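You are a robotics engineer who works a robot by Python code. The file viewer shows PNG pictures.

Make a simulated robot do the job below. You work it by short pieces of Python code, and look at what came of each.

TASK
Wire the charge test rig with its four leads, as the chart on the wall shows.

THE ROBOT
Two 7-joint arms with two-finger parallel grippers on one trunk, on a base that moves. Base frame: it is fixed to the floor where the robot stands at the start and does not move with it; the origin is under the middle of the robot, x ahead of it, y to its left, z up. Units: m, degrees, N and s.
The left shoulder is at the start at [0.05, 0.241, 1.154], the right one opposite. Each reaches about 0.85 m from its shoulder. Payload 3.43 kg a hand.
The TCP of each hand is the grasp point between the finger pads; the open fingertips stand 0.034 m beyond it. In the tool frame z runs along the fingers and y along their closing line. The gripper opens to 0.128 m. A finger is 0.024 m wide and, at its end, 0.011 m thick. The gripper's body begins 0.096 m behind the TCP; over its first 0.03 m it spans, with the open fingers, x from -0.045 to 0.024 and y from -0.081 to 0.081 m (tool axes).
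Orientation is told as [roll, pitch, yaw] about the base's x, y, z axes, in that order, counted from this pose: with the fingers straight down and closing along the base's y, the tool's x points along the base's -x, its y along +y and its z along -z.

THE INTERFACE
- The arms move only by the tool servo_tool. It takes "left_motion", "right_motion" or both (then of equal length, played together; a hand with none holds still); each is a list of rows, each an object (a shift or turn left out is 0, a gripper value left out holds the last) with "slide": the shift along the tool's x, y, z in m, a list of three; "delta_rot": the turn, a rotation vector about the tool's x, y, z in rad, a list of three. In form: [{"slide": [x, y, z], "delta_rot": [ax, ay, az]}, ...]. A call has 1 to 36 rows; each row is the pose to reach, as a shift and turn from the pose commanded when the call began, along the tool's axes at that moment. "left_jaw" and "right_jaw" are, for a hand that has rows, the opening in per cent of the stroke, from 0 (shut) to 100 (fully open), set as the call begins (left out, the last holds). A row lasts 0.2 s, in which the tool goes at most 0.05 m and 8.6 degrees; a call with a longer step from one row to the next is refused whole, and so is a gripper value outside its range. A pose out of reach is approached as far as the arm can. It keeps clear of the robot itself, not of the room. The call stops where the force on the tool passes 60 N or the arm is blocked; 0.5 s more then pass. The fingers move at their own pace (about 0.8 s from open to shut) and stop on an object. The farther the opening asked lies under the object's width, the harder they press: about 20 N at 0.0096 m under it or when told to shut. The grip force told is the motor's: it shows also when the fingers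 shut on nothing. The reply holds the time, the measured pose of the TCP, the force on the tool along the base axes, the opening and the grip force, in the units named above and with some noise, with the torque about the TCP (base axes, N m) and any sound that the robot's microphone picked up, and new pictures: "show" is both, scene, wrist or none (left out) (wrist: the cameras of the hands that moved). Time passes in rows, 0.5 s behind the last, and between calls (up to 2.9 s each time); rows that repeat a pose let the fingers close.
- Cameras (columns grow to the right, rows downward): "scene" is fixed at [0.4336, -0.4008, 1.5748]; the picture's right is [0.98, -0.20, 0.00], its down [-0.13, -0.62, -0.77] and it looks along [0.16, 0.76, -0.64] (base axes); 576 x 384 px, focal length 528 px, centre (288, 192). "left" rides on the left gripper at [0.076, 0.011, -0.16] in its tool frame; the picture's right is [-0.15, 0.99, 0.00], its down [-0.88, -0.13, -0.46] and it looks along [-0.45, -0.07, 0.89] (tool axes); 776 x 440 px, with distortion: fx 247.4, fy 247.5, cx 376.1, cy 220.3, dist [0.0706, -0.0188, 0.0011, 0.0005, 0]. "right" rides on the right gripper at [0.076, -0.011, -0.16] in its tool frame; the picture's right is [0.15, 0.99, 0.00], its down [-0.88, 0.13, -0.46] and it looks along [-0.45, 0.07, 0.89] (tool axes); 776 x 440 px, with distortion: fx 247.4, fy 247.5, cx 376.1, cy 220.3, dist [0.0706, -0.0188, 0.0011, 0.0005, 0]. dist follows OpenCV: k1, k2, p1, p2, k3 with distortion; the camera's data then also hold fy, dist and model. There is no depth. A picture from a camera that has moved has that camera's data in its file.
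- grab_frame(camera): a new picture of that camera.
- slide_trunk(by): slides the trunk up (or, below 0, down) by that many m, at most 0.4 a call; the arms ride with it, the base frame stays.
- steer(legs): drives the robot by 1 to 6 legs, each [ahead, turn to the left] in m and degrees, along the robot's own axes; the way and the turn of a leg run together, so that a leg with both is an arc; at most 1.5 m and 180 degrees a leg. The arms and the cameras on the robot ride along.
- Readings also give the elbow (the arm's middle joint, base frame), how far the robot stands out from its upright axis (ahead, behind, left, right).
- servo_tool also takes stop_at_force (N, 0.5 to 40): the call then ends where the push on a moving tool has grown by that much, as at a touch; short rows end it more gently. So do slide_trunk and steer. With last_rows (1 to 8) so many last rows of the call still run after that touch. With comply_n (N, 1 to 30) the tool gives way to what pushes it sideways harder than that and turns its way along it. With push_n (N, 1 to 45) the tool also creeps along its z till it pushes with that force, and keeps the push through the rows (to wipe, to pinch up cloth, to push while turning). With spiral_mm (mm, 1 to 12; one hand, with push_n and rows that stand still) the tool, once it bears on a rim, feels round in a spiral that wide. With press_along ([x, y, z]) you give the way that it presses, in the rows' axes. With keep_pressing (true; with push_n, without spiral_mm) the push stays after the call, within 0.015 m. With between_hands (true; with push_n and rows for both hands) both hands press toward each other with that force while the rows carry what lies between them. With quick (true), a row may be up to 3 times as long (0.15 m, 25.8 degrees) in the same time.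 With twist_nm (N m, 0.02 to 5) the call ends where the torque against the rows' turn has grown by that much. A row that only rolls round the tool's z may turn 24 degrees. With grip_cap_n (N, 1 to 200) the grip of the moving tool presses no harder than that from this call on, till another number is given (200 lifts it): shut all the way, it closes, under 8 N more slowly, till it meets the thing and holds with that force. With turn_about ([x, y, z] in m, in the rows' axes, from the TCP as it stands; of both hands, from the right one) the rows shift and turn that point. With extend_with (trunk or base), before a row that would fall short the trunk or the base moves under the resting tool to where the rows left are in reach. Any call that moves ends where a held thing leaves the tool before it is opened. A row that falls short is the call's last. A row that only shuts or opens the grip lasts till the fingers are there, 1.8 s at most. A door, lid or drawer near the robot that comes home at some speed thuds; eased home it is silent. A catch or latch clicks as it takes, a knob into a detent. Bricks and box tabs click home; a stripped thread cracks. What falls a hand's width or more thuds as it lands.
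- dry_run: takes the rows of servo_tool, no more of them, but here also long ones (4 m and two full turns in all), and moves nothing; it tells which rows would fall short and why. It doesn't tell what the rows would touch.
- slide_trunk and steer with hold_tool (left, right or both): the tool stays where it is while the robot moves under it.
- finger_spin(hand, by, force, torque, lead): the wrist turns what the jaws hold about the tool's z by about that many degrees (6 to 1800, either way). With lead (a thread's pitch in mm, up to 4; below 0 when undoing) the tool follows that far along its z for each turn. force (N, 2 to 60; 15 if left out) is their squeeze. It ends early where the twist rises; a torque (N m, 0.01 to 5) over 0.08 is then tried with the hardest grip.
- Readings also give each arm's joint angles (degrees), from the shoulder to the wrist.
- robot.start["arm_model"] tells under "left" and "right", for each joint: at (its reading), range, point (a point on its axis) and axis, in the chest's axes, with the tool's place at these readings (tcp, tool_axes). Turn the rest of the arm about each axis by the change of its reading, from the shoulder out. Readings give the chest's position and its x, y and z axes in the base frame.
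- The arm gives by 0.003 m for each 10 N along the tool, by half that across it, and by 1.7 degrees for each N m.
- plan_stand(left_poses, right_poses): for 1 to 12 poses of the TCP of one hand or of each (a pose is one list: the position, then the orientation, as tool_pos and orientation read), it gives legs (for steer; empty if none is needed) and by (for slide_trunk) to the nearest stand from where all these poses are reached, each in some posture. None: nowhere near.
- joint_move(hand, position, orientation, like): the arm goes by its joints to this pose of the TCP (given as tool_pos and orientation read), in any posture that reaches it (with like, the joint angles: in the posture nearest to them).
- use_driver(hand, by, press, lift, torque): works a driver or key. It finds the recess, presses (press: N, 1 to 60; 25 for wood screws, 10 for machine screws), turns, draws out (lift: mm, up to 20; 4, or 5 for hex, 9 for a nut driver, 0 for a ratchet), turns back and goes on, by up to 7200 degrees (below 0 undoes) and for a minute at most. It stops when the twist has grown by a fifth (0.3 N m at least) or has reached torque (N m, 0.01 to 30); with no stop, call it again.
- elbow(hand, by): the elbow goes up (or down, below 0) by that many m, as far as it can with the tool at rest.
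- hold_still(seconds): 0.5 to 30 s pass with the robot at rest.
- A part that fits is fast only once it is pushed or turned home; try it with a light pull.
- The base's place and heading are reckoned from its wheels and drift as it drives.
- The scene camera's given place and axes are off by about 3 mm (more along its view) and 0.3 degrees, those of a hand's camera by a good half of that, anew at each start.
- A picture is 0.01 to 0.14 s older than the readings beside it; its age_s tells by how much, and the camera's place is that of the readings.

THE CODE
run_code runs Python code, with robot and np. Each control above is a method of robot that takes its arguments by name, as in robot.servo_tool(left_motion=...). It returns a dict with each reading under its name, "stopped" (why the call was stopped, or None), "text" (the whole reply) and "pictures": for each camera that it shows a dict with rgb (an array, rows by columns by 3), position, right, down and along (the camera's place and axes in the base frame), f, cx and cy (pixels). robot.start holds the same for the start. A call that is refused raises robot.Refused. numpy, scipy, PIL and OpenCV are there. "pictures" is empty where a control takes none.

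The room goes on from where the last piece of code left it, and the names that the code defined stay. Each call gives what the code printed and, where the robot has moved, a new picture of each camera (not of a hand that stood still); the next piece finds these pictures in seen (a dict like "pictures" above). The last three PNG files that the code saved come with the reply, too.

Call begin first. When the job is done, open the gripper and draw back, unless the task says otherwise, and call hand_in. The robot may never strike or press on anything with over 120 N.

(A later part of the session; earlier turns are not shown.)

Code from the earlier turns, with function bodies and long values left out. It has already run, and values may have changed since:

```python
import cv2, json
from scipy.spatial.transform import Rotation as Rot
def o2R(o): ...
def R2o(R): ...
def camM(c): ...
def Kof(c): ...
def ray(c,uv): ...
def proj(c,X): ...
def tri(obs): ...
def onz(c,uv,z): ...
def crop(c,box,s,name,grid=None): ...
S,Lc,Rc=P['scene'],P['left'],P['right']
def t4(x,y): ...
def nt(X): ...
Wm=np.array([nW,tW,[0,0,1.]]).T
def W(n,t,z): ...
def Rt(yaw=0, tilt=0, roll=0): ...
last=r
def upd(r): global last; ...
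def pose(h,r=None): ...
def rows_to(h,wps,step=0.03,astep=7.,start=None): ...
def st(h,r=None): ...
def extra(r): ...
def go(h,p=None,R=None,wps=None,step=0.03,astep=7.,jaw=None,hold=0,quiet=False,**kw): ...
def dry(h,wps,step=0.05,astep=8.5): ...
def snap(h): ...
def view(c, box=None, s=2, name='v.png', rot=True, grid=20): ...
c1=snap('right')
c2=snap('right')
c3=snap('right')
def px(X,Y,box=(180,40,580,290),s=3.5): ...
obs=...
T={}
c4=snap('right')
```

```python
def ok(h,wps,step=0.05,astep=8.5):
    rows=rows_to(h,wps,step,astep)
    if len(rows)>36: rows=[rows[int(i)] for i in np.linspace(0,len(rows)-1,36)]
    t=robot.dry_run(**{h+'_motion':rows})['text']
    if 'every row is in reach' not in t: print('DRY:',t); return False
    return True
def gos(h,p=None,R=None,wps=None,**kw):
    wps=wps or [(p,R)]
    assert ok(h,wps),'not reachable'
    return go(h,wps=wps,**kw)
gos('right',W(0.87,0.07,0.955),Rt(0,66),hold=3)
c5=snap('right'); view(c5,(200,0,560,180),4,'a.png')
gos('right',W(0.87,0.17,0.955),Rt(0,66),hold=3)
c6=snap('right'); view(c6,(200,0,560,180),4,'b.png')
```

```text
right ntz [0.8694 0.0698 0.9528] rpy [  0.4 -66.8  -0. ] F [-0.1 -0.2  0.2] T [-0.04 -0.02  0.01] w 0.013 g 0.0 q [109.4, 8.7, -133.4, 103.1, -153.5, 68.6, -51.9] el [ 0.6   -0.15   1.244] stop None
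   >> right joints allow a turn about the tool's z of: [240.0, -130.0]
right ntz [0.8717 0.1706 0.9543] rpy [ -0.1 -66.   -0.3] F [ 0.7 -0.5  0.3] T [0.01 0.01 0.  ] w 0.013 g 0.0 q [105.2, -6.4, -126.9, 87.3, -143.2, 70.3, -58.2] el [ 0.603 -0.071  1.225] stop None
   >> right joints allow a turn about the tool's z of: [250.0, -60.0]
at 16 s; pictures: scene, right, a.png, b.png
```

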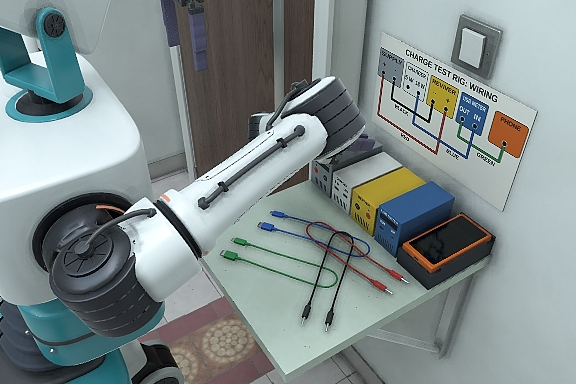

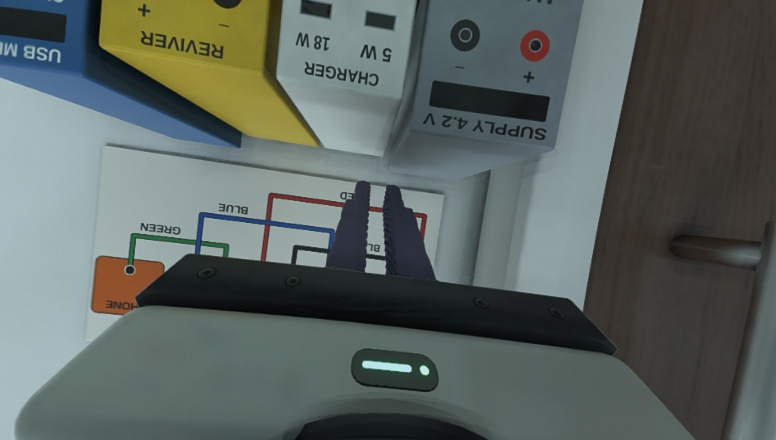

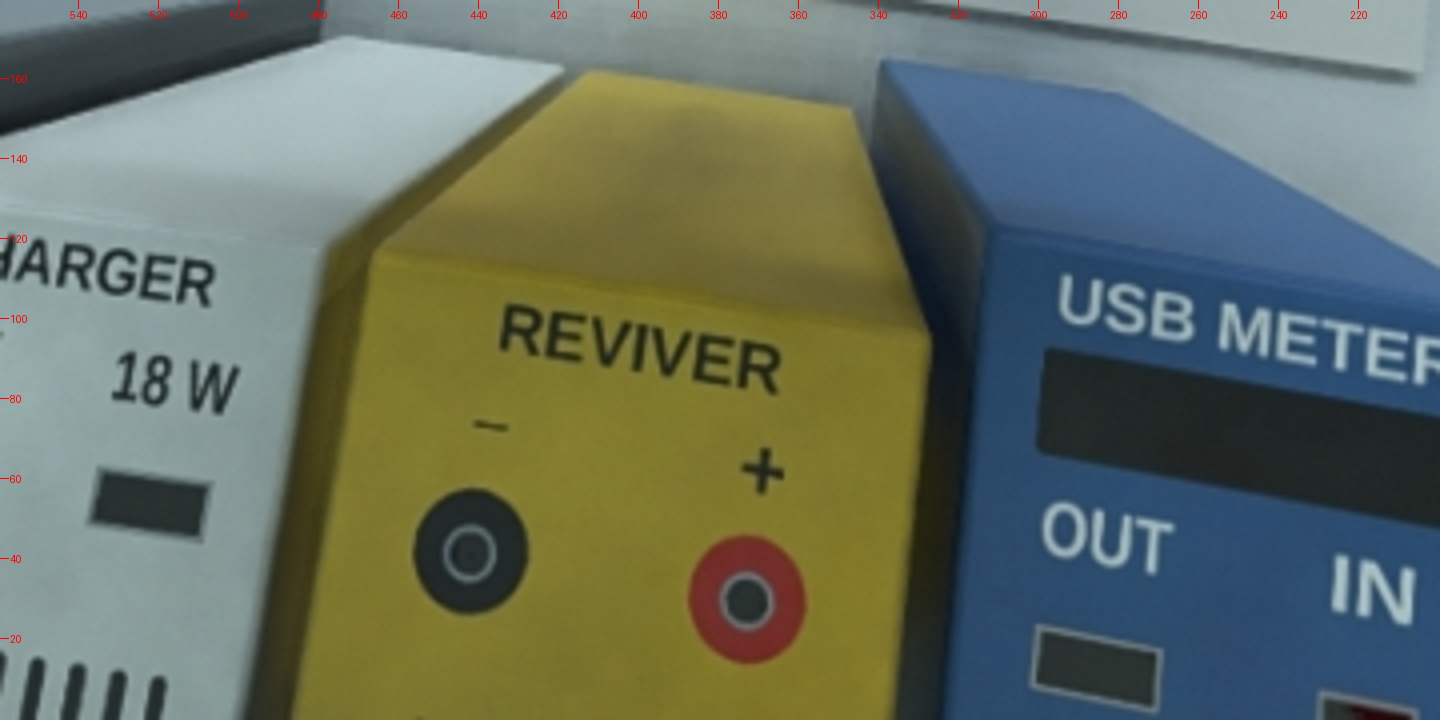

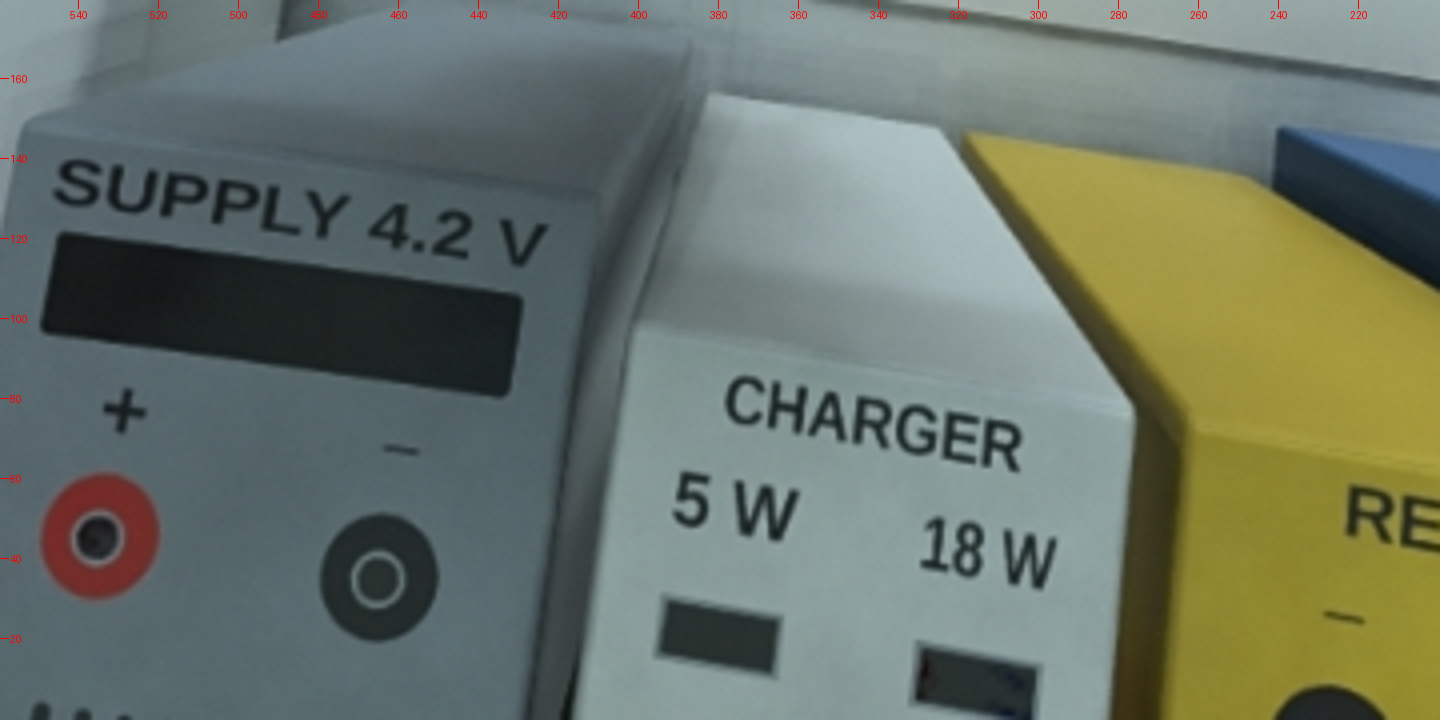

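```python
B=(200,0,560,180)
obs['out']+=[(c4,px(335,543,B,4)),(c5,px(1097,668,B,4))]
obs['in']+=[(c4,px(584,582,B,4))]
obs['phone']+=[(c4,px(1152,688,B,4))]
obs['rev+']+=[(c4,(561,57)),(c5,px(747,601,B,4))]
obs['rev-']+=[(c5,px(470,553,B,4))]
obs['ch18']+=[(c5,px(150,505,B,4)),(c6,px(976,681,B,4))]
obs['ch5']+=[(c6,px(719,636,B,4))]
obs['sup-']+=[(c6,px(378,579,B,4))]
obs['sup+']+=[(c6,px(97,537,B,4))]
for k in ['sup+','sup-','ch5','ch18','rev-','rev+','out','in','phone']:
    X,e=tri(obs[k]);print(k,nt(X),e)
gos('right',wps=[(W(0.76,0.12,0.97),Rt(0,40)),(W(0.68,0.08,0.93),Rt(0,0))],jaw=40,hold=3)
c7=snap('right'); view(c7,(130,0,630,290),2.8,'a.png')
```

```text
sup+ [0.8159 0.231  0.8645] [0.0012, 0.0005, 0.0012]
sup- [0.8182 0.1978 0.8631] [0.0014, 0.0005, 0.0013]
ch5 [0.8187 0.1568 0.8625] [0.001, 0.0012, 0.0006, 0.0016]
ch18 [0.8192 0.1268 0.8631] [0.0011, 0.0019, 0.0004, 0.0018, 0.0013]
rev- [0.8191 0.087  0.8634] [0.001, 0.0012, 0.0007, 0.0021]
rev+ [0.8194 0.0534 0.864 ] [0.0015, 0.0019, 0.0011, 0.0017, 0.0017]
out [0.8203 0.0124 0.8635] [0.0014, 0.0021, 0.0008, 0.0017, 0.002]
in [ 0.8208 -0.0177  0.8636] [0.0018, 0.0006, 0.0018]
phone [ 0.8198 -0.0827  0.8651] [0.0015, 0.0008, 0.0016]
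right ntz [0.678  0.0811 0.9328] rpy [0.3 0.3 0.4] F [ 1.2 -0.  -0.1] T [ 0.02 -0.01 -0.02] w 0.051 g 0.0 q [107.8, 18.4, -108.5, 99.4, -74.6, 75.0, -103.8] el [ 0.594 -0.203  1.241] stop None
   >> right joints allow a turn about the tool's z of: [300.0, -70.0]
at 19 s; pictures: scene, right, a.png
```

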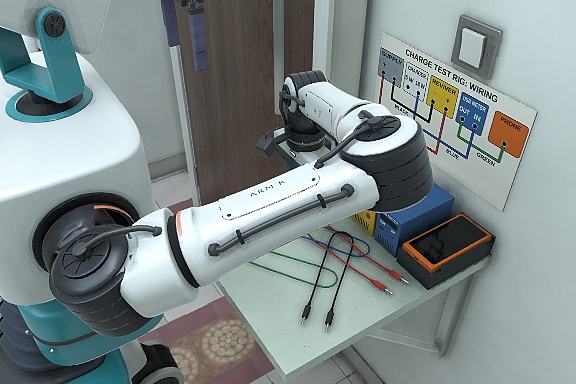

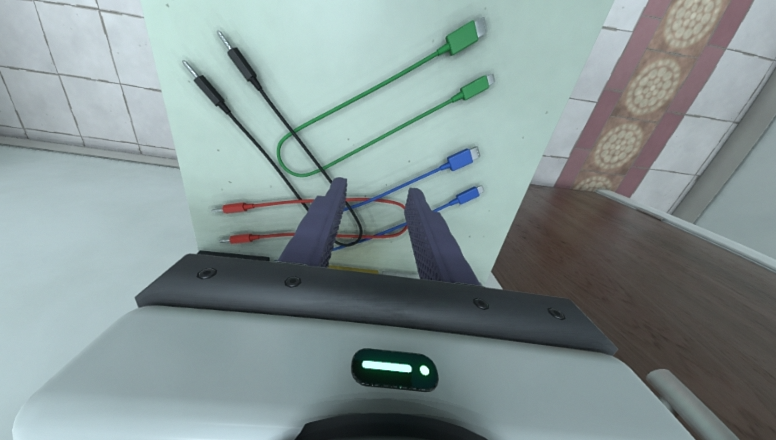

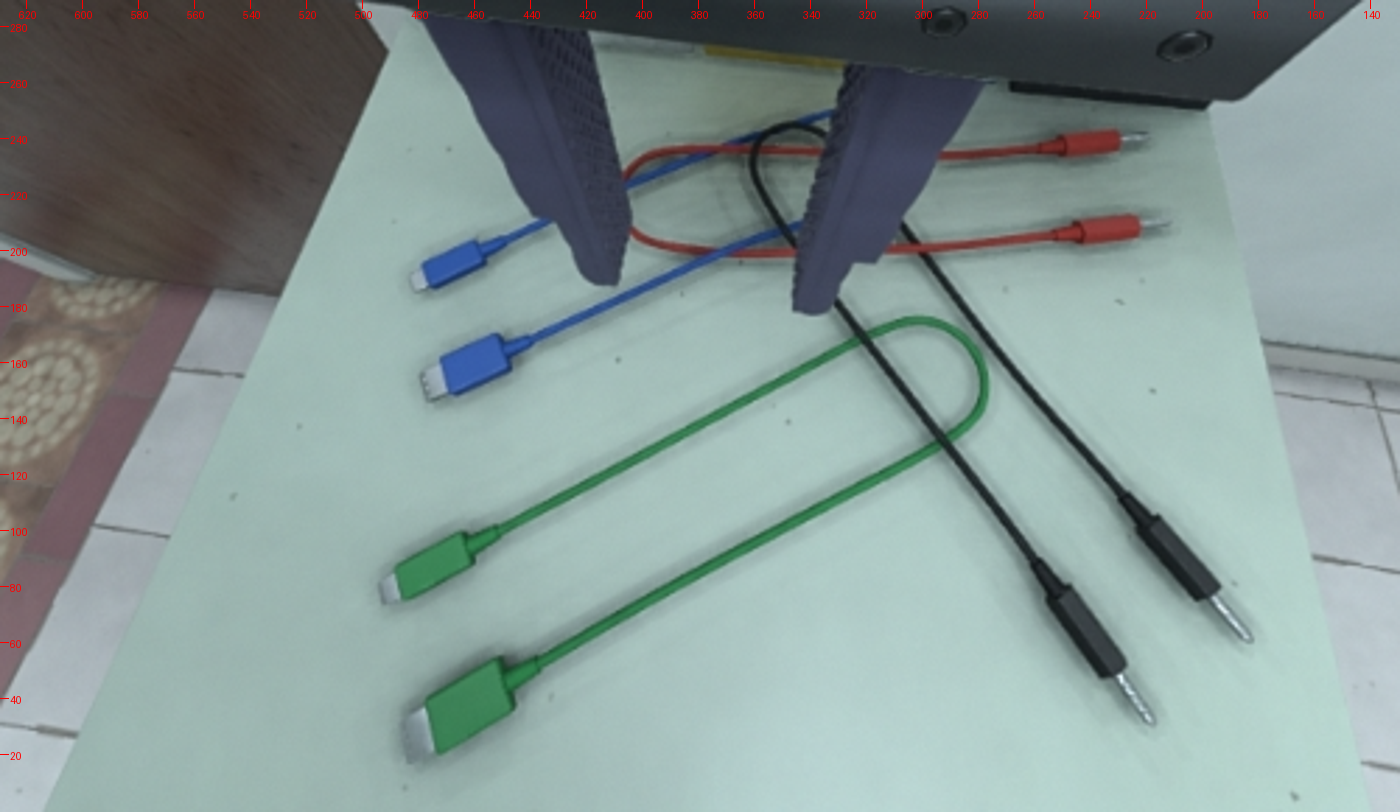

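```python
gos('right',W(0.68,0.02,0.92),Rt(-76,0),hold=3)
c8=snap('right'); view(c8,(130,0,630,290),2.8,'a.png')
gos('right',W(0.62,0.0,0.90),Rt(-135,0),hold=3)
c9=snap('right'); view(c9,(130,0,630,290),2.8,'b.png')
```

```text
right ntz [0.6805 0.0194 0.9199] rpy [  0.   -0.1 -76. ] F [ 0.2 -1.   0.3] T [-0.02 -0.02  0.  ] w 0.051 g 0.1 q [113.9, 26.1, -118.4, 105.5, -72.7, 68.7, -33.0] el [ 0.571 -0.241  1.261] stop None
   >> right joints allow a turn about the tool's z of: [220.0, -140.0]
right ntz [ 0.62   -0.0002  0.8993] rpy [   0.3    0.1 -135. ] F [ 0.3  0.1 -0.2] T [-0.01  0.03 -0.04] w 0.051 g 0.0 q [120.6, 28.0, -127.3, 120.4, -75.5, 59.2, 34.8] el [ 0.552 -0.252  1.287] stop None
   >> right joints allow a turn about the tool's z of: [150.0, -210.0]
at 25 s; pictures: scene, right, a.png, b.png
```

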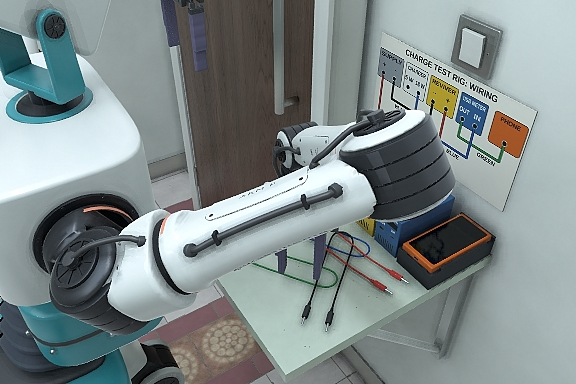

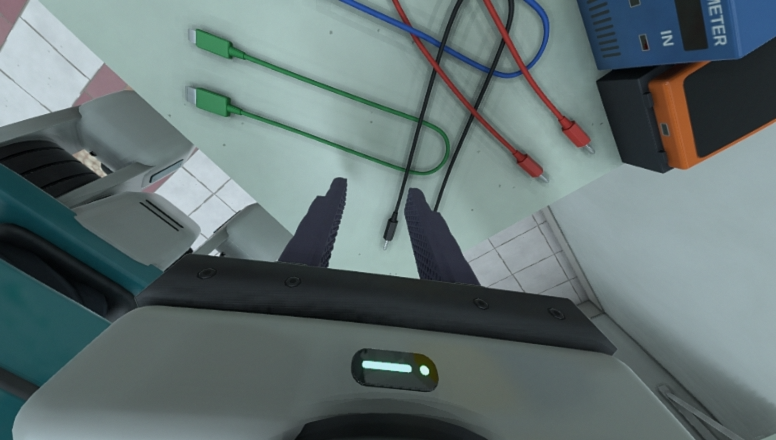

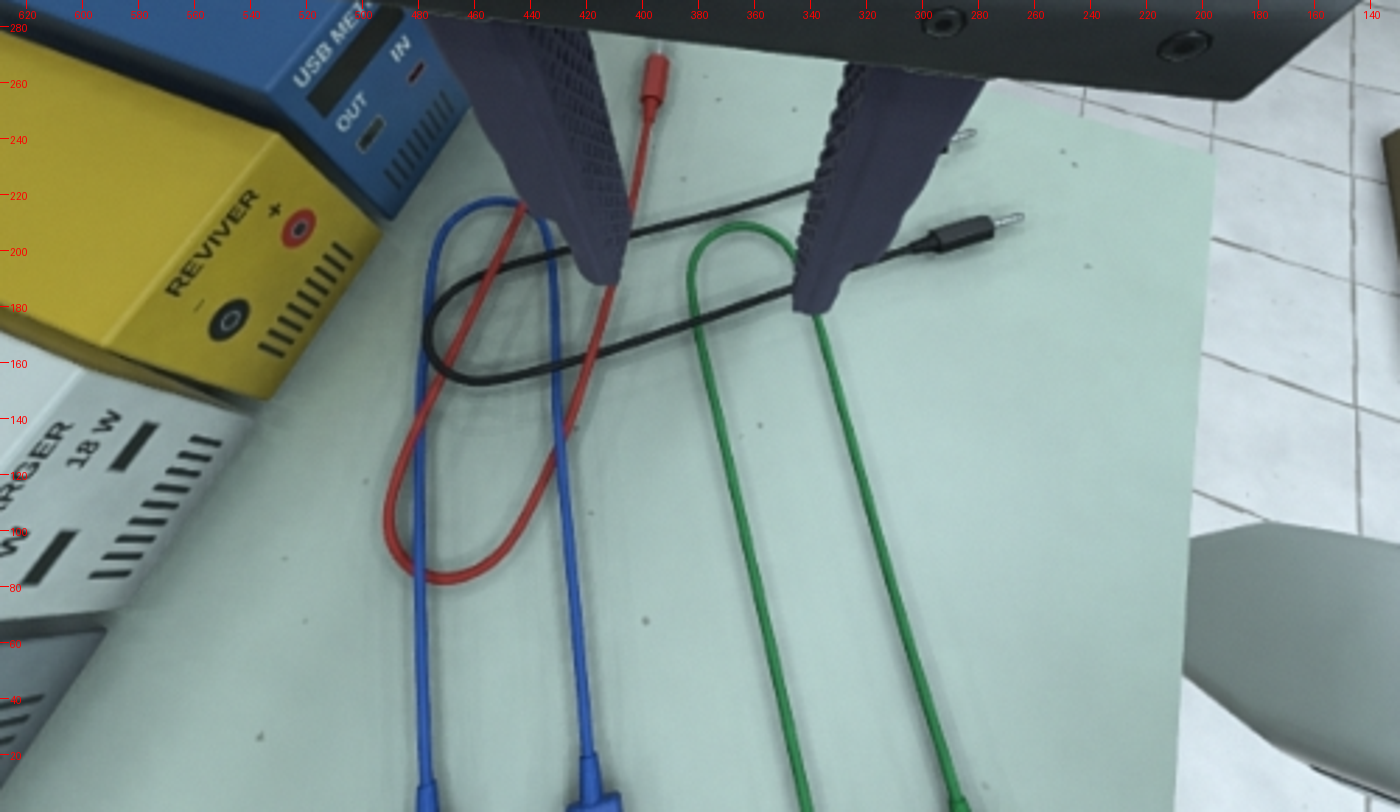

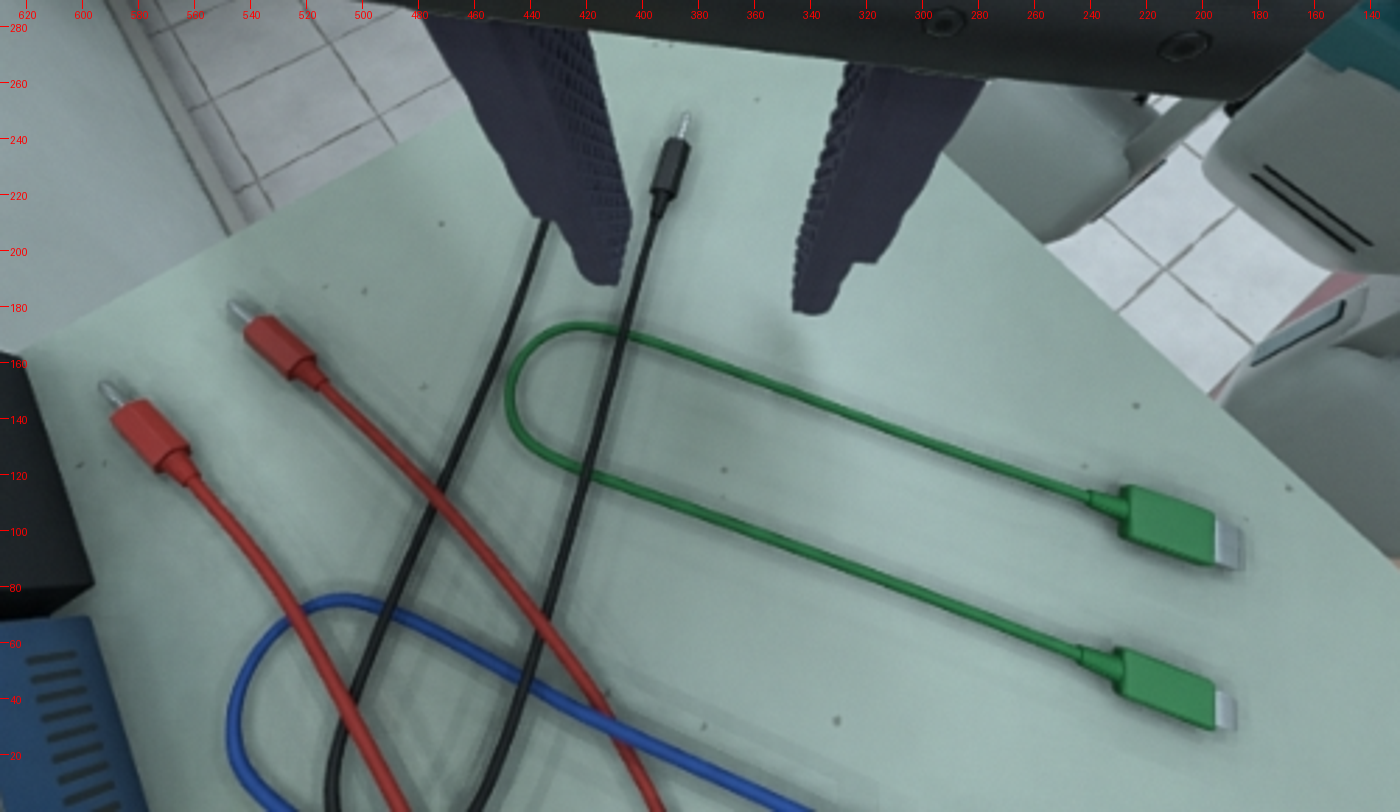

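```python
from scipy.optimize import least_squares
from scipy import ndimage as ndi
def specks(c,zt=0.818):
    a=c['rgb'].astype(np.float32); g=a.mean(2)
    bg=cv2.medianBlur(c['rgb'],9).astype(np.float32); bgg=bg.mean(2)
    d=cv2.GaussianBlur((bgg-g)/np.maximum(bgg,1),(0,0),0.7)
    tab=(bg[...,1]>bg[...,0]+8)&(bg[...,1]>bg[...,2]+1)&(bgg>110)&(bg[...,1]<bg[...,0]+40)
    big=(cv2.medianBlur(c['rgb'],21).astype(np.float32).mean(2)-g)>45
    lab,n=ndi.label(big); sz=ndi.sum(big,lab,range(1,n+1)); bad=np.isin(lab,1+np.where(sz>25)[0])
    tab=ndi.binary_erosion(tab&~bad,iterations=5)
    mx=(d==ndi.maximum_filter(d,7))&(d>0.04)&tab
    out=[]
    for y,x in zip(*np.nonzero(mx)):
        if y<4 or x<4 or y>435 or x>771: continue
        w=np.clip(d[y-2:y+3,x-2:x+3]-0.25*d[y,x],0,None); yy,xx=np.mgrid[y-2:y+3,x-2:x+3]
        uv=((w*xx).sum()/w.sum(),(w*yy).sum()/w.sum()); X=nt(onz(c,uv,zt))
        if 0.51<X[0]<0.82 and -0.13<X[1]<0.25: out.append((uv,X))
    return out
views=[c1,c2,c3,c4,c5,c6,c7,c8,c9]
cl=[]
for c in views:
    for uv,X in specks(c):
        for k in cl:
            if np.linalg.norm(k['X']-X)<0.005 and all(cc is not c for cc,_ in k['o']): k['o'].append((c,uv)); k['Xs'].append(X); break
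        else: cl.append({'X':X,'o':[(c,uv)],'Xs':[X]})
cl=[k for k in cl if len(k['o'])>=3]
print(len(cl))
for k in cl: print(k['X'],len(k['o']),np.std(k['Xs'],0))
B2=(130,0,630,290)
obs['rev-']+=[(c8,px(229,320,B2,2.8))]; obs['rev+']+=[(c8,px(299,229,B2,2.8))]
obs['ch18']+=[(c8,px(134,447,B2,2.8))]; obs['out']+=[(c8,px(371,134,B2,2.8)),(c9,(639,1.))][:1]; obs['in']+=[(c8,px(416,72,B2,2.8)),(c9,(644.5,42))]
obs['phone']+=[(c9,(665,129.5))]
for c in views:
    p,R=c['tcp']; print((R.T@(c['position']-p)),Rot.from_matrix(R.T@camM(c)).as_rotvec(degrees=True))
```

```text
12
[0.6518 0.047  0.818 ] 4 [0.0012 0.001  0.    ]
[ 0.6852 -0.0872  0.818 ] 4 [0.0011 0.0007 0.    ]
[0.6649 0.1161 0.818 ] 4 [0.0012 0.0011 0.    ]
[ 0.7193 -0.0794  0.818 ] 5 [0.0019 0.0006 0.    ]
[ 0.7176 -0.0355  0.818 ] 5 [0.0019 0.0007 0.    ]
[0.6952 0.0952 0.818 ] 3 [0.0019 0.0004 0.    ]
[ 0.7296 -0.0891  0.818 ] 5 [0.0019 0.0007 0.    ]
[0.7094 0.2239 0.818 ] 4 [0.0013 0.0006 0.    ]
[0.7478 0.2126 0.818 ] 4 [0.0013 0.0005 0.    ]
[0.7449 0.2299 0.818 ] 4 [0.0013 0.0006 0.    ]
[0.7581 0.1831 0.818 ] 4 [0.002  0.0015 0.    ]
[0.7647 0.155  0.818 ] 3 [0.0019 0.0014 0.    ]
[ 0.0759 -0.0114 -0.16  ] [-22.43   -19.3374  79.9777]
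[ 0.0757 -0.0123 -0.1586] [-22.3545 -19.2801  80.0498]
[ 0.0752 -0.0115 -0.1613] [-22.2748 -19.2003  79.98  ]
[ 0.0765 -0.0101 -0.1599] [-22.4556 -19.391   79.9528]
[ 0.0752 -0.01   -0.1587] [-22.2374 -19.4212  79.9717]
[ 0.0753 -0.0109 -0.1611] [-22.4445 -19.2546  79.9709]
[ 0.0757 -0.0113 -0.1591] [-22.4155 -19.4332  79.9692]
[ 0.0745 -0.0123 -0.1593] [-22.2758 -19.2556  79.8987]
[ 0.077  -0.0117 -0.1601] [-22.3661 -19.2199  79.7899]
at 25 s; pictures: none, as the robot has not moved
```

```python
A=[];import time
t0=time.time()
for i in range(8):
    r=robot.grab_frame(camera='right');c=r['pictures']['right']
    A.append(np.r_[c['position'],Rot.from_matrix(camM(c9).T@camM(c)).as_rotvec(degrees=True)])
print(r['text']); print(r.keys()); print(np.array(A)); print(time.time()-t0)
A=[]
for i in range(6):
    r=upd(robot.hold_still(seconds=0.5)); A.append(np.r_[r['right_tool_pos'],r['right_orientation'],r['right_ft_force']])
print(np.array(A))
```

```text
taken
dict_keys(['stopped', 'text', 'taken', 'pictures'])
[[0.6012 0.2919 1.0595 0.     0.     0.    ]
 [0.6012 0.2919 1.0595 0.     0.     0.    ]
 [0.6012 0.2919 1.0595 0.     0.     0.    ]
 [0.6012 0.2919 1.0595 0.     0.     0.    ]
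 [0.6012 0.2919 1.0595 0.     0.     0.    ]
 [0.6012 0.2919 1.0595 0.     0.     0.    ]
 [0.6012 0.2919 1.0595 0.     0.     0.    ]
 [0.6012 0.2919 1.0595 0.     0.     0.    ]]
13.274791717529297
[[   0.5808    0.2169    0.8993    0.3       0.1    -114.4       0.8      -0.1       0.5   ]
 [   0.5808    0.2169    0.8993    0.3       0.1    -114.4       0.        0.       -0.3   ]
 [   0.5808    0.2169    0.8993    0.3       0.1    -114.4      -0.1      -1.1      -0.9   ]
 [   0.5808    0.2169    0.8993    0.3       0.1    -114.4       0.2       0.       -0.1   ]
 [   0.5808    0.2169    0.8993    0.3       0.1    -114.4       0.7      -0.9       0.1   ]
 [   0.5808    0.2169    0.8993    0.3       0.1    -114.4      -0.2       0.5       0.2   ]]
at 28 s; pictures: scene
```

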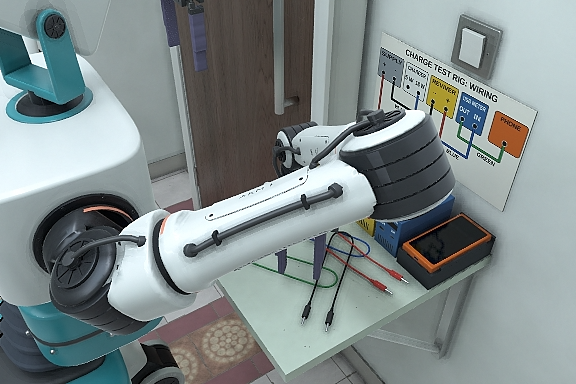

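```python
def tcp_from_cam(c,off,Rc):
    R=camM(c)@Rc.T; return c['position']-R@off,R
OFF={'right':np.mean([c['tcp'][1].T@(c['position']-c['tcp'][0]) for c in views],0)}
RC={'right':Rot.from_matrix([c['tcp'][1].T@camM(c) for c in views]).mean().as_matrix()}
print(OFF)
ex=[]
p0,Ra=pose('right'); cum=np.zeros(3)
for d in [(0,0,-.01),(.01,0,0),(0,.01,0),(-.01,0,0),(0,-.01,0),(0,0,.01),(0.0005,0,0),(0.0005,0,0),(-0.001,0,0)]:
    r=upd(robot.servo_tool(right_motion=[{'slide':list(d)}]*3,show='wrist')); cum+=d
    c=r['pictures']['right']; c['tcp']=pose('right'); c['cum']=cum.copy(); ex.append(c)
    pc,Rcm=tcp_from_cam(c,OFF['right'],RC['right'])
    print(((Ra.T@(c['tcp'][0]-p0)-cum)*1000).round(1),Rot.from_matrix(Ra.T@c['tcp'][1]).as_rotvec(degrees=True).round(2),((Ra.T@(pc-p0)-cum)*1000).round(1),Rot.from_matrix(Ra.T@Rcm).as_rotvec(degrees=True).round(2),r['chest position'])
```

```text
{'right': array([ 0.0757, -0.0113, -0.1598])}
[0.6 0.8 0.5] [0. 0. 0.] [1.7 1.2 1.6] [-0.04  0.01  0.  ] [0.1958, 0.1995, 1.1518]
[0.4 1.5 1.1] [-0.  -0.1 -0. ] [2.  0.5 1.8] [ 0.03  0.   -0.05] [0.1957, 0.1992, 1.1519]
[1.2 0.4 0.7] [ 0.1  0.  -0. ] [0.6 1.  1.7] [-0.08  0.04 -0.01] [0.1956, 0.1995, 1.1519]
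[ 0.8 -0.1  1. ] [0. 0. 0.] [0.8 0.  1.5] [ 0.05  0.04 -0.01] [0.1958, 0.1996, 1.1519]
[0.7 2.5 0.7] [0. 0. 0.] [0.7 1.2 1.6] [-0.02  0.04  0.07] [0.1958, 0.1993, 1.1519]
[ 2.  -0.2  0.4] [-0.  -0.1 -0. ] [2.7 0.5 1.2] [-0.03 -0.04 -0.12] [0.1956, 0.1994, 1.1519]
[ 1.6 -0.1  0.1] [0. 0. 0.] [2.4 0.7 0.9] [-0.03  0.01 -0.1 ] [0.1957, 0.1994, 1.1519]
[ 1.1 -0.1  0.1] [0. 0. 0.] [1.8 0.7 0.9] [-0.02  0.02 -0.08] [0.1957, 0.1994, 1.1519]
[ 0.5  0.8 -0.9] [0. 0. 0.] [0.4 1.2 0.2] [-0.03  0.09 -0.06] [0.1957, 0.1994, 1.1519]
at 34 s; pictures: scene
```

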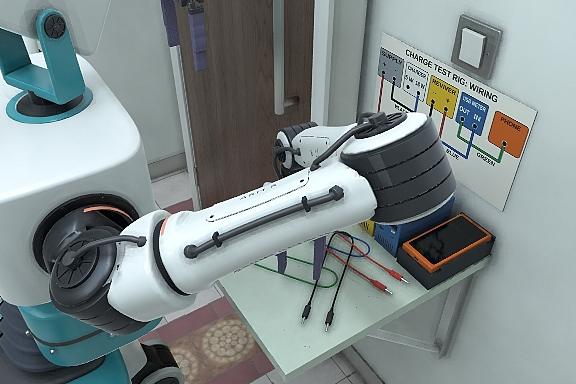

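```python
def ortho(c,z,n0,n1,t0,t1,res=0.0004):
    # top view of plane z: up = +n, left = +t
    ns=np.arange(n1,n0,-res); ts=np.arange(t1,t0,-res)
    N,Tt=np.meshgrid(ns,ts,indexing='ij')
    X=np.stack([N,Tt,np.full_like(N,z)],-1).reshape(-1,3)@Wm.T
    uv=projf(c,X).reshape(len(ns),len(ts),2).astype(np.float32)
    return cv2.remap(c['rgb'],uv[...,0],uv[...,1],cv2.INTER_CUBIC)
def projf(c,X):
    q=(np.atleast_2d(X)-c['position'])@np.linalg.inv(camM(c)).T
    x=q[:,0]/q[:,2];y=q[:,1]/q[:,2];r2=x*x+y*y
    k1,k2,p1,p2,k3=c.get('dist',np.zeros(5)); f=1+k1*r2+k2*r2*r2
    xd=x*f+2*p1*x*y+p2*(r2+2*x*x); yd=y*f+p1*(r2+2*y*y)+2*p2*x*y
    uv=np.stack([c['f']*xd+c['cx'],c.get('fy',c['f'])*yd+c['cy']],-1)
    uv[(q[:,2]<=0)|(r2>4.5)]=-1000
    return uv
ref=ortho(c9,0.820,0.66,0.78,-0.02,0.08).mean(2).astype(np.float32)
for c in ex:
    o=ortho(c,0.820,0.66,0.78,-0.02,0.08).mean(2).astype(np.float32)
    M=np.eye(2,3,dtype=np.float32); cc,M=cv2.findTransformECC(ref,o,M,cv2.MOTION_TRANSLATION)
    d=W(-M[1,2]*.4,-M[0,2]*.4,0)
    print(round(cc,3),(Ra.T@d).round(2))
```

```text
0.976 [0.32 1.1  0.01]
0.921 [1.02 0.02 0.  ]
0.909 [-0.45  1.46  0.01]
0.986 [-0.66 -0.11 -0.  ]
0.985 [-0.36 -0.02 -0.  ]
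0.997 [0.68 1.16 0.01]
0.997 [0.8  1.22 0.01]
0.996 [0.7  1.18 0.01]
0.989 [-0.57  1.37  0.01]
at 34 s; pictures: none, as the robot has not moved
```

```python
def adj(c,d):
    # d: shift (camera axes, m) and turn (rad)
    M=camM(c); M2=M@Rot.from_rotvec(d[3:]).as_matrix()
    return {**c,'position':c['position']+M@d[:3],'right':M2[:,0],'down':M2[:,1],'along':M2[:,2]}
def bundle(views,tracks,flat,verbose=True):
    idx={id(c):i for i,c in enumerate(views)}; names=list(tracks)
    X0=np.array([tri(tracks[k])[0] for k in names])
    by=[[] for _ in views]
    for j,k in enumerate(names):
        for c,uv in tracks[k]: by[idx[id(c)]].append((j,uv))
    nv=len(views); fl=[names.index(k) for k in flat]
    def un(x): return x[:6],x[6:6+6*nv].reshape(nv,6),x[6+6*nv:-1].reshape(-1,3),x[-1]
    def f(x):
        he,dv,X,z=un(x); out=[he[:3]/.0017,he[3:]/.003,(dv[:,:3]/.0006).ravel(),(dv[:,3:]/.0012).ravel(),(X[fl,2]-z)/.0001]
        for i,c in enumerate(views):
            if by[i]: out.append(((projf(adj(c,he+dv[i]),X[[j for j,_ in by[i]]])-np.array([u for _,u in by[i]]))/.3).ravel())
        return np.concatenate(out)
    s=least_squares(f,np.r_[np.zeros(6+6*nv),X0.ravel(),.818],x_scale=1e-3,loss='soft_l1',f_scale=2)
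    he,dv,X,z=un(s.x); sd=np.sqrt(np.diag(np.linalg.inv(s.jac.T@s.jac)))
    if verbose:
        print('he',he*1000,'sd',sd[:6]*1000,'z',z,sd[-1],'rms px',np.sqrt(np.mean(s.fun[6+6*nv+len(fl):]**2))*.3); print((dv*1000).round(1))
    return he,dv,dict(zip(names,X)),z
views=[c1,c2,c3,c4,c5,c6,c7,c8,c9]
SK=['sup+','sup-','ch5','ch18','rev-','rev+','out','in','phone']
tracks={k:obs[k] for k in SK}
for i,k in enumerate(cl): tracks['s%d'%i]=k['o']
HE,dv,MAP,ZT=bundle(views,tracks,['s%d'%i for i in range(len(cl))])
for k in SK: print(k,nt(MAP[k]))
print('cam offset in tool',OFF['right']+RC['right']@HE[:3])
```

```text
he [ 0.3778  0.5412 -4.132  -0.5012  1.7016 -3.8277] sd [0.4671 0.6134 0.4917 1.3864 1.2512 1.5021] z 0.8193672316170435 0.0009336844739724076 rms px 0.09193281277354352
[[-0.2  0.   0.2  0.   0.7 -0.5]
 [ 0.6  0.4 -0.2 -0.4  0.9 -1.3]
 [ 0.4 -0.3  0.3  0.1 -0.1  0.1]
 [-0.3 -0.2  0.2  0.  -0.2 -0.3]
 [-0.3  0.2 -1.   0.2 -0.5  0.3]
 [-0.3 -0.   0.   0.  -0.4  0.3]
 [-0.3 -0.   0.3  0.1 -0.3 -0.3]
 [ 0.7 -0.3 -0.8  0.4  0.7  0.3]
 [-0.1  0.3  0.2 -0.5 -0.5  0.8]]
sup+ [0.8126 0.232  0.8651]
sup- [0.8146 0.1986 0.864 ]
ch5 [0.8151 0.1574 0.8642]
ch18 [0.8158 0.1274 0.8643]
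rev- [0.8169 0.0876 0.8642]
rev+ [0.817  0.0537 0.8646]
out [0.8179 0.0126 0.8644]
in [ 0.8187 -0.0175  0.8644]
phone [ 0.8193 -0.0833  0.8651]
cam offset in tool [ 0.0771 -0.0111 -0.1637]
at 34 s; pictures: none, as the robot has not moved
```

```python
AM=robot.start['arm_model']
def fk(h,q):
    m=AM[h]; R=np.eye(3); p=np.zeros(3); pts=[]
    for i in range(7):
        a=np.array(m['axis'][i]); a=a/np.linalg.norm(a); c=np.array(m['point'][i]); pts.append(R@c+p)
        Ri=Rot.from_rotvec(a*np.radians(q[i]-m['at'][i])).as_matrix()
        p=R@(c-Ri@c)+p; R=R@Ri
    return R@np.array(m['tcp'])+p,R@np.array(m['tool_axes']).T,pts
def chest(r=None):
    r=r or last; return np.array(r['chest position']),np.array(r['chest axes']).T
cp,cR=chest(); p,R,_=fk('right',last['right_joint angles']); print(cp+cR@p,pose('right')[0],R2o(cR@R),last['right_orientation'])
def ik(h,p,R,cp,cR,q0,j2min=0):
    rg=np.array(AM[h]['range'],float); lo=rg[:,0]+4; hi=rg[:,1]-4; lo[1]=j2min; lo[6]=-400; hi[6]=400
    q0=np.clip(q0,lo+.1,hi-.1)
    def f(q):
        a,b,_=fk(h,q); return np.r_[(cp+cR@a-p)*1000,Rot.from_matrix(R.T@cR@b).as_rotvec()*200,(q-q0)[:6]*0.003]
    s=least_squares(f,q0,bounds=(lo,hi)); return s.x,np.linalg.norm(s.fun[:6])
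print('chest',nt(cp)); print('waist',nt(onz(S,(165,310),.82)))
q0=np.array([107.8,18.4,-108.5,99.4,-74.6,75.0,-103.8])
for (n,t,hd,z) in [(.253,.118,.4,1.152),(.253,.118,15,1.152),(.28,.125,12,1.152),(.29,.18,0,1.152),(.29,.18,0,1.2)]:
    print('stand',n,t,hd,z)
    for name,(a,b,zz,yw) in {'sup+':(.80,.232,.895,1),'sup+hi':(.76,.232,.94,1),'phone':(.80,-.083,.895,1),'blk':(.60,-.05,.853,-135),'blkhi':(.60,-.05,.92,-135),'grA':(.55,.138,.853,125),'red':(.755,-.08,.853,-76)}.items():
        q,e=ik('right',W(a,b,zz),Rt(yw,0),W(n,t,z),Wm@Rot.from_euler('z',hd,degrees=True).as_matrix(),q0)
        print('  ',name,q.round(0),round(e,1))
```

```text
[0.5811 0.2162 0.8992] [0.5817 0.217  0.9002] [   0.3116    0.1529 -114.2849] [0.3, 0.1, -114.4]
chest [0.2531 0.1182 1.1519]
waist [0.3954 0.0855 0.82  ]
stand 0.253 0.118 0.4 1.152
   sup+ [  87.    0.  -90.   64.  -94.   77. -116.] 52.3
   sup+hi [  93.    0.  -90.   70.  -88.   82. -111.] 40.6
   phone [ 103.   32. -115.   79.  -75.   75. -138.] 0.0
   blk [ 105.   43. -121.  126.  -93.   67.   36.] 0.0
   blkhi [ 113.   46. -114.  128.  -82.   75.   33.] 0.0
   grA [ 101.    6. -111.  115.  -88.   67. -198.] 0.0
   red [ 101.   36. -118.   91.  -81.   69.  -52.] 0.0
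stand 0.253 0.118 15 1.152
   sup+ [  98.    5. -110.   59.  -73.   78. -115.] 0.0
   sup+hi [ 104.    8. -108.   71.  -71.   80. -107.] 0.0
   phone [ 109.   57. -119.   96.  -81.   76. -130.] 0.0
   blk [ 106.   66. -124.  139. -100.   73.   42.] 0.0
   blkhi [ 139.   60. -143.  140.  -81.   68.   37.] 2.9
   grA [ 103.   20. -115.  127.  -92.   67. -185.] 0.0
   red [ 106.   60. -122.  107.  -87.   71.  -45.] 0.0
stand 0.28 0.125 12 1.152
   sup+ [  99.    3. -110.   65.  -73.   77. -111.] 0.0
   sup+hi [ 105.    6. -107.   76.  -71.   79. -104.] 0.0
   phone [ 109.   56. -119.  100.  -82.   75. -128.] 0.0
   blk [ 123.   55. -143.  140.  -96.   60.   45.] 7.4
   blkhi [ 139.   55. -143.  140.  -77.   65.   36.] 12.8
   grA [ 102.   16. -114.  129.  -93.   67. -182.] 0.0
   red [ 106.   59. -122.  110.  -88.   70.  -43.] 0.0
stand 0.29 0.18 0 1.152
   sup+ [  87.    0.  -90.   65.  -93.   87. -116.] 7.3
   sup+hi [ 103.    0. -104.   73.  -73.   81. -110.] 0.0
   phone [ 106.   43. -117.   90.  -78.   74. -139.] 0.0
   blk [ 107.   59. -123.  136.  -98.   71.   31.] 0.0
   blkhi [ 114.   62. -116.  137.  -85.   79.   28.] 0.0
   grA [ 102.   15. -114.  130.  -94.   67. -192.] 0.0
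   red [ 104.   48. -120.  101.  -84.   69.  -55.] 0.0
stand 0.29 0.18 0 1.2
   sup+ [  81.    0.  -90.   64.  -98.   84. -117.] 8.8
   sup+hi [  97.    0. -104.   73.  -80.   79. -109.] 0.0
   phone [ 101.   42. -119.   88.  -81.   69. -139.] 0.0
   blk [ 101.   56. -128.  132. -106.   65.   33.] 0.0
   blkhi [ 109.   60. -121.  136.  -94.   73.   30.] 0.0
   grA [  96.   13. -119.  127. -102.   64. -190.] 0.0
   red [  99.   46. -123.   98.  -87.   63.  -54.] 0.0
at 34 s; pictures: none, as the robot has not moved
```

```python
LOG=[]
def upd(r):
    global last
    if 'right_tool_pos' in r:
        last={**last,**r}; LOG.append({k:v for k,v in r.items() if k not in('pictures',)})
    return r
def fkpose(h,r=None):
    r=r or last; cp,cR=chest(r); p,R,_=fk(h,r[h+'_joint angles']); return cp+cR@p,cR@R
gos('right',W(0.66,-0.04,0.97),Rt(-70,0),hold=2)
r=upd(robot.steer(legs=[[0,15.]])); st('right'); st('left'); extra(r); print(r['robot x, y, heading'])
def cam(h,he=None):
    c=snap(h); c['fk']=fkpose(h); c['raw']={k:c[k] for k in('position','right','down','along')}
    return adj(c,HEs[h])
HEs={'right':HE,'left':np.zeros(6)}
gos('right',W(0.70,0.03,0.94),Rt(-76,0),hold=3)
d1=cam('right')
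gos('right',W(0.76,0.05,0.93),Rt(0,15),jaw=70,hold=3)
d2=cam('right')
gos('right',W(0.76,0.17,0.94),Rt(0,30),hold=3)
d3=cam('right')
for c in (d1,d2,d3): print((c['fk'][0]-c['tcp'][0])*1000,(c['fk'][0]-tcp_from_cam(c['raw'],OFF['right'],RC['right'])[0])*1000)
view(d1,B2,2.8,'a.png');view(d2,B2,2.8,'b.png');view(d3,B2,2.8,'c.png')
```

```text
right ntz [ 0.6586 -0.039   0.9704] rpy [ -0.1   0.  -70.1] F [-0.1 -1.2  0.7] T [-0.02 -0.02  0.  ] w 0.051 g 0.1 q [121.4, 38.6, -117.4, 113.6, -69.9, 75.1, -43.0] el [ 0.526 -0.299  1.275] stop None
   >> right joints allow a turn about the tool's z of: [230.0, -130.0]
right ntz [0.6869 0.0748 0.9703] rpy [ -0.1  -0.1 -54.9] F [0.  0.  0.5] T [ 0.01 -0.    0.04] w 0.051 g 0.1 q [121.4, 38.6, -117.5, 113.7, -69.9, 75.0, -42.8] el [ 0.629 -0.214  1.281] stop None
left ntz [0.5319 0.558  1.1157] rpy [ 0.  -0.1 15.8] F [-1.   0.1 -0.8] T [ 0.01 -0.    0.01] w 0.1281 g 0.0 q [-15.6, 127.1, 30.5, 104.6, 127.1, -90.4, 29.9] el [0.235 0.618 1.336] stop None
[0.1955, 0.2014, 36.2]
right ntz [0.6982 0.0296 0.9389] rpy [ -0.2   0.1 -76.1] F [0.4 0.1 0.1] T [0.01 0.03 0.02] w 0.051 g 0.1 q [120.5, 45.7, -122.9, 116.0, -74.8, 72.4, -26.3] el [ 0.616 -0.248  1.261] stop None
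   >> right joints allow a turn about the tool's z of: [200.0, -140.0]
right ntz [0.7596 0.0493 0.9311] rpy [  0.1 -15.1   0.1] F [ 0.1 -0.5  0.7] T [ 0.01 -0.03  0.01] w 0.0895 g 0.1 q [118.4, 41.6, -123.6, 114.6, -91.9, 67.4, -94.2] el [ 0.63  -0.225  1.261] stop None
   >> right joints allow a turn about the tool's z of: [260.0, -70.0]
right ntz [0.7606 0.1696 0.9389] rpy [ -0.2 -29.9   0.4] F [ 0.5 -0.4 -0.3] T [ 0.    0.01 -0.04] w 0.0895 g 0.0 q [115.7, 18.0, -120.4, 109.3, -103.8, 69.6, -71.1] el [ 0.655 -0.1    1.276] stop None
   >> right joints allow a turn about the tool's z of: [270.0, -100.0]
[-0.7885  1.9518 -0.3407] [-1.1999  0.7507 -0.0671]
[-0.4743  1.3907 -0.4829] [-1.5991  1.2073 -0.0702]
[ 0.064   0.4989 -0.0601] [-0.6484  0.3165 -0.9126]
at 44 s; pictures: scene, right, left, a.png, b.png, c.png
```

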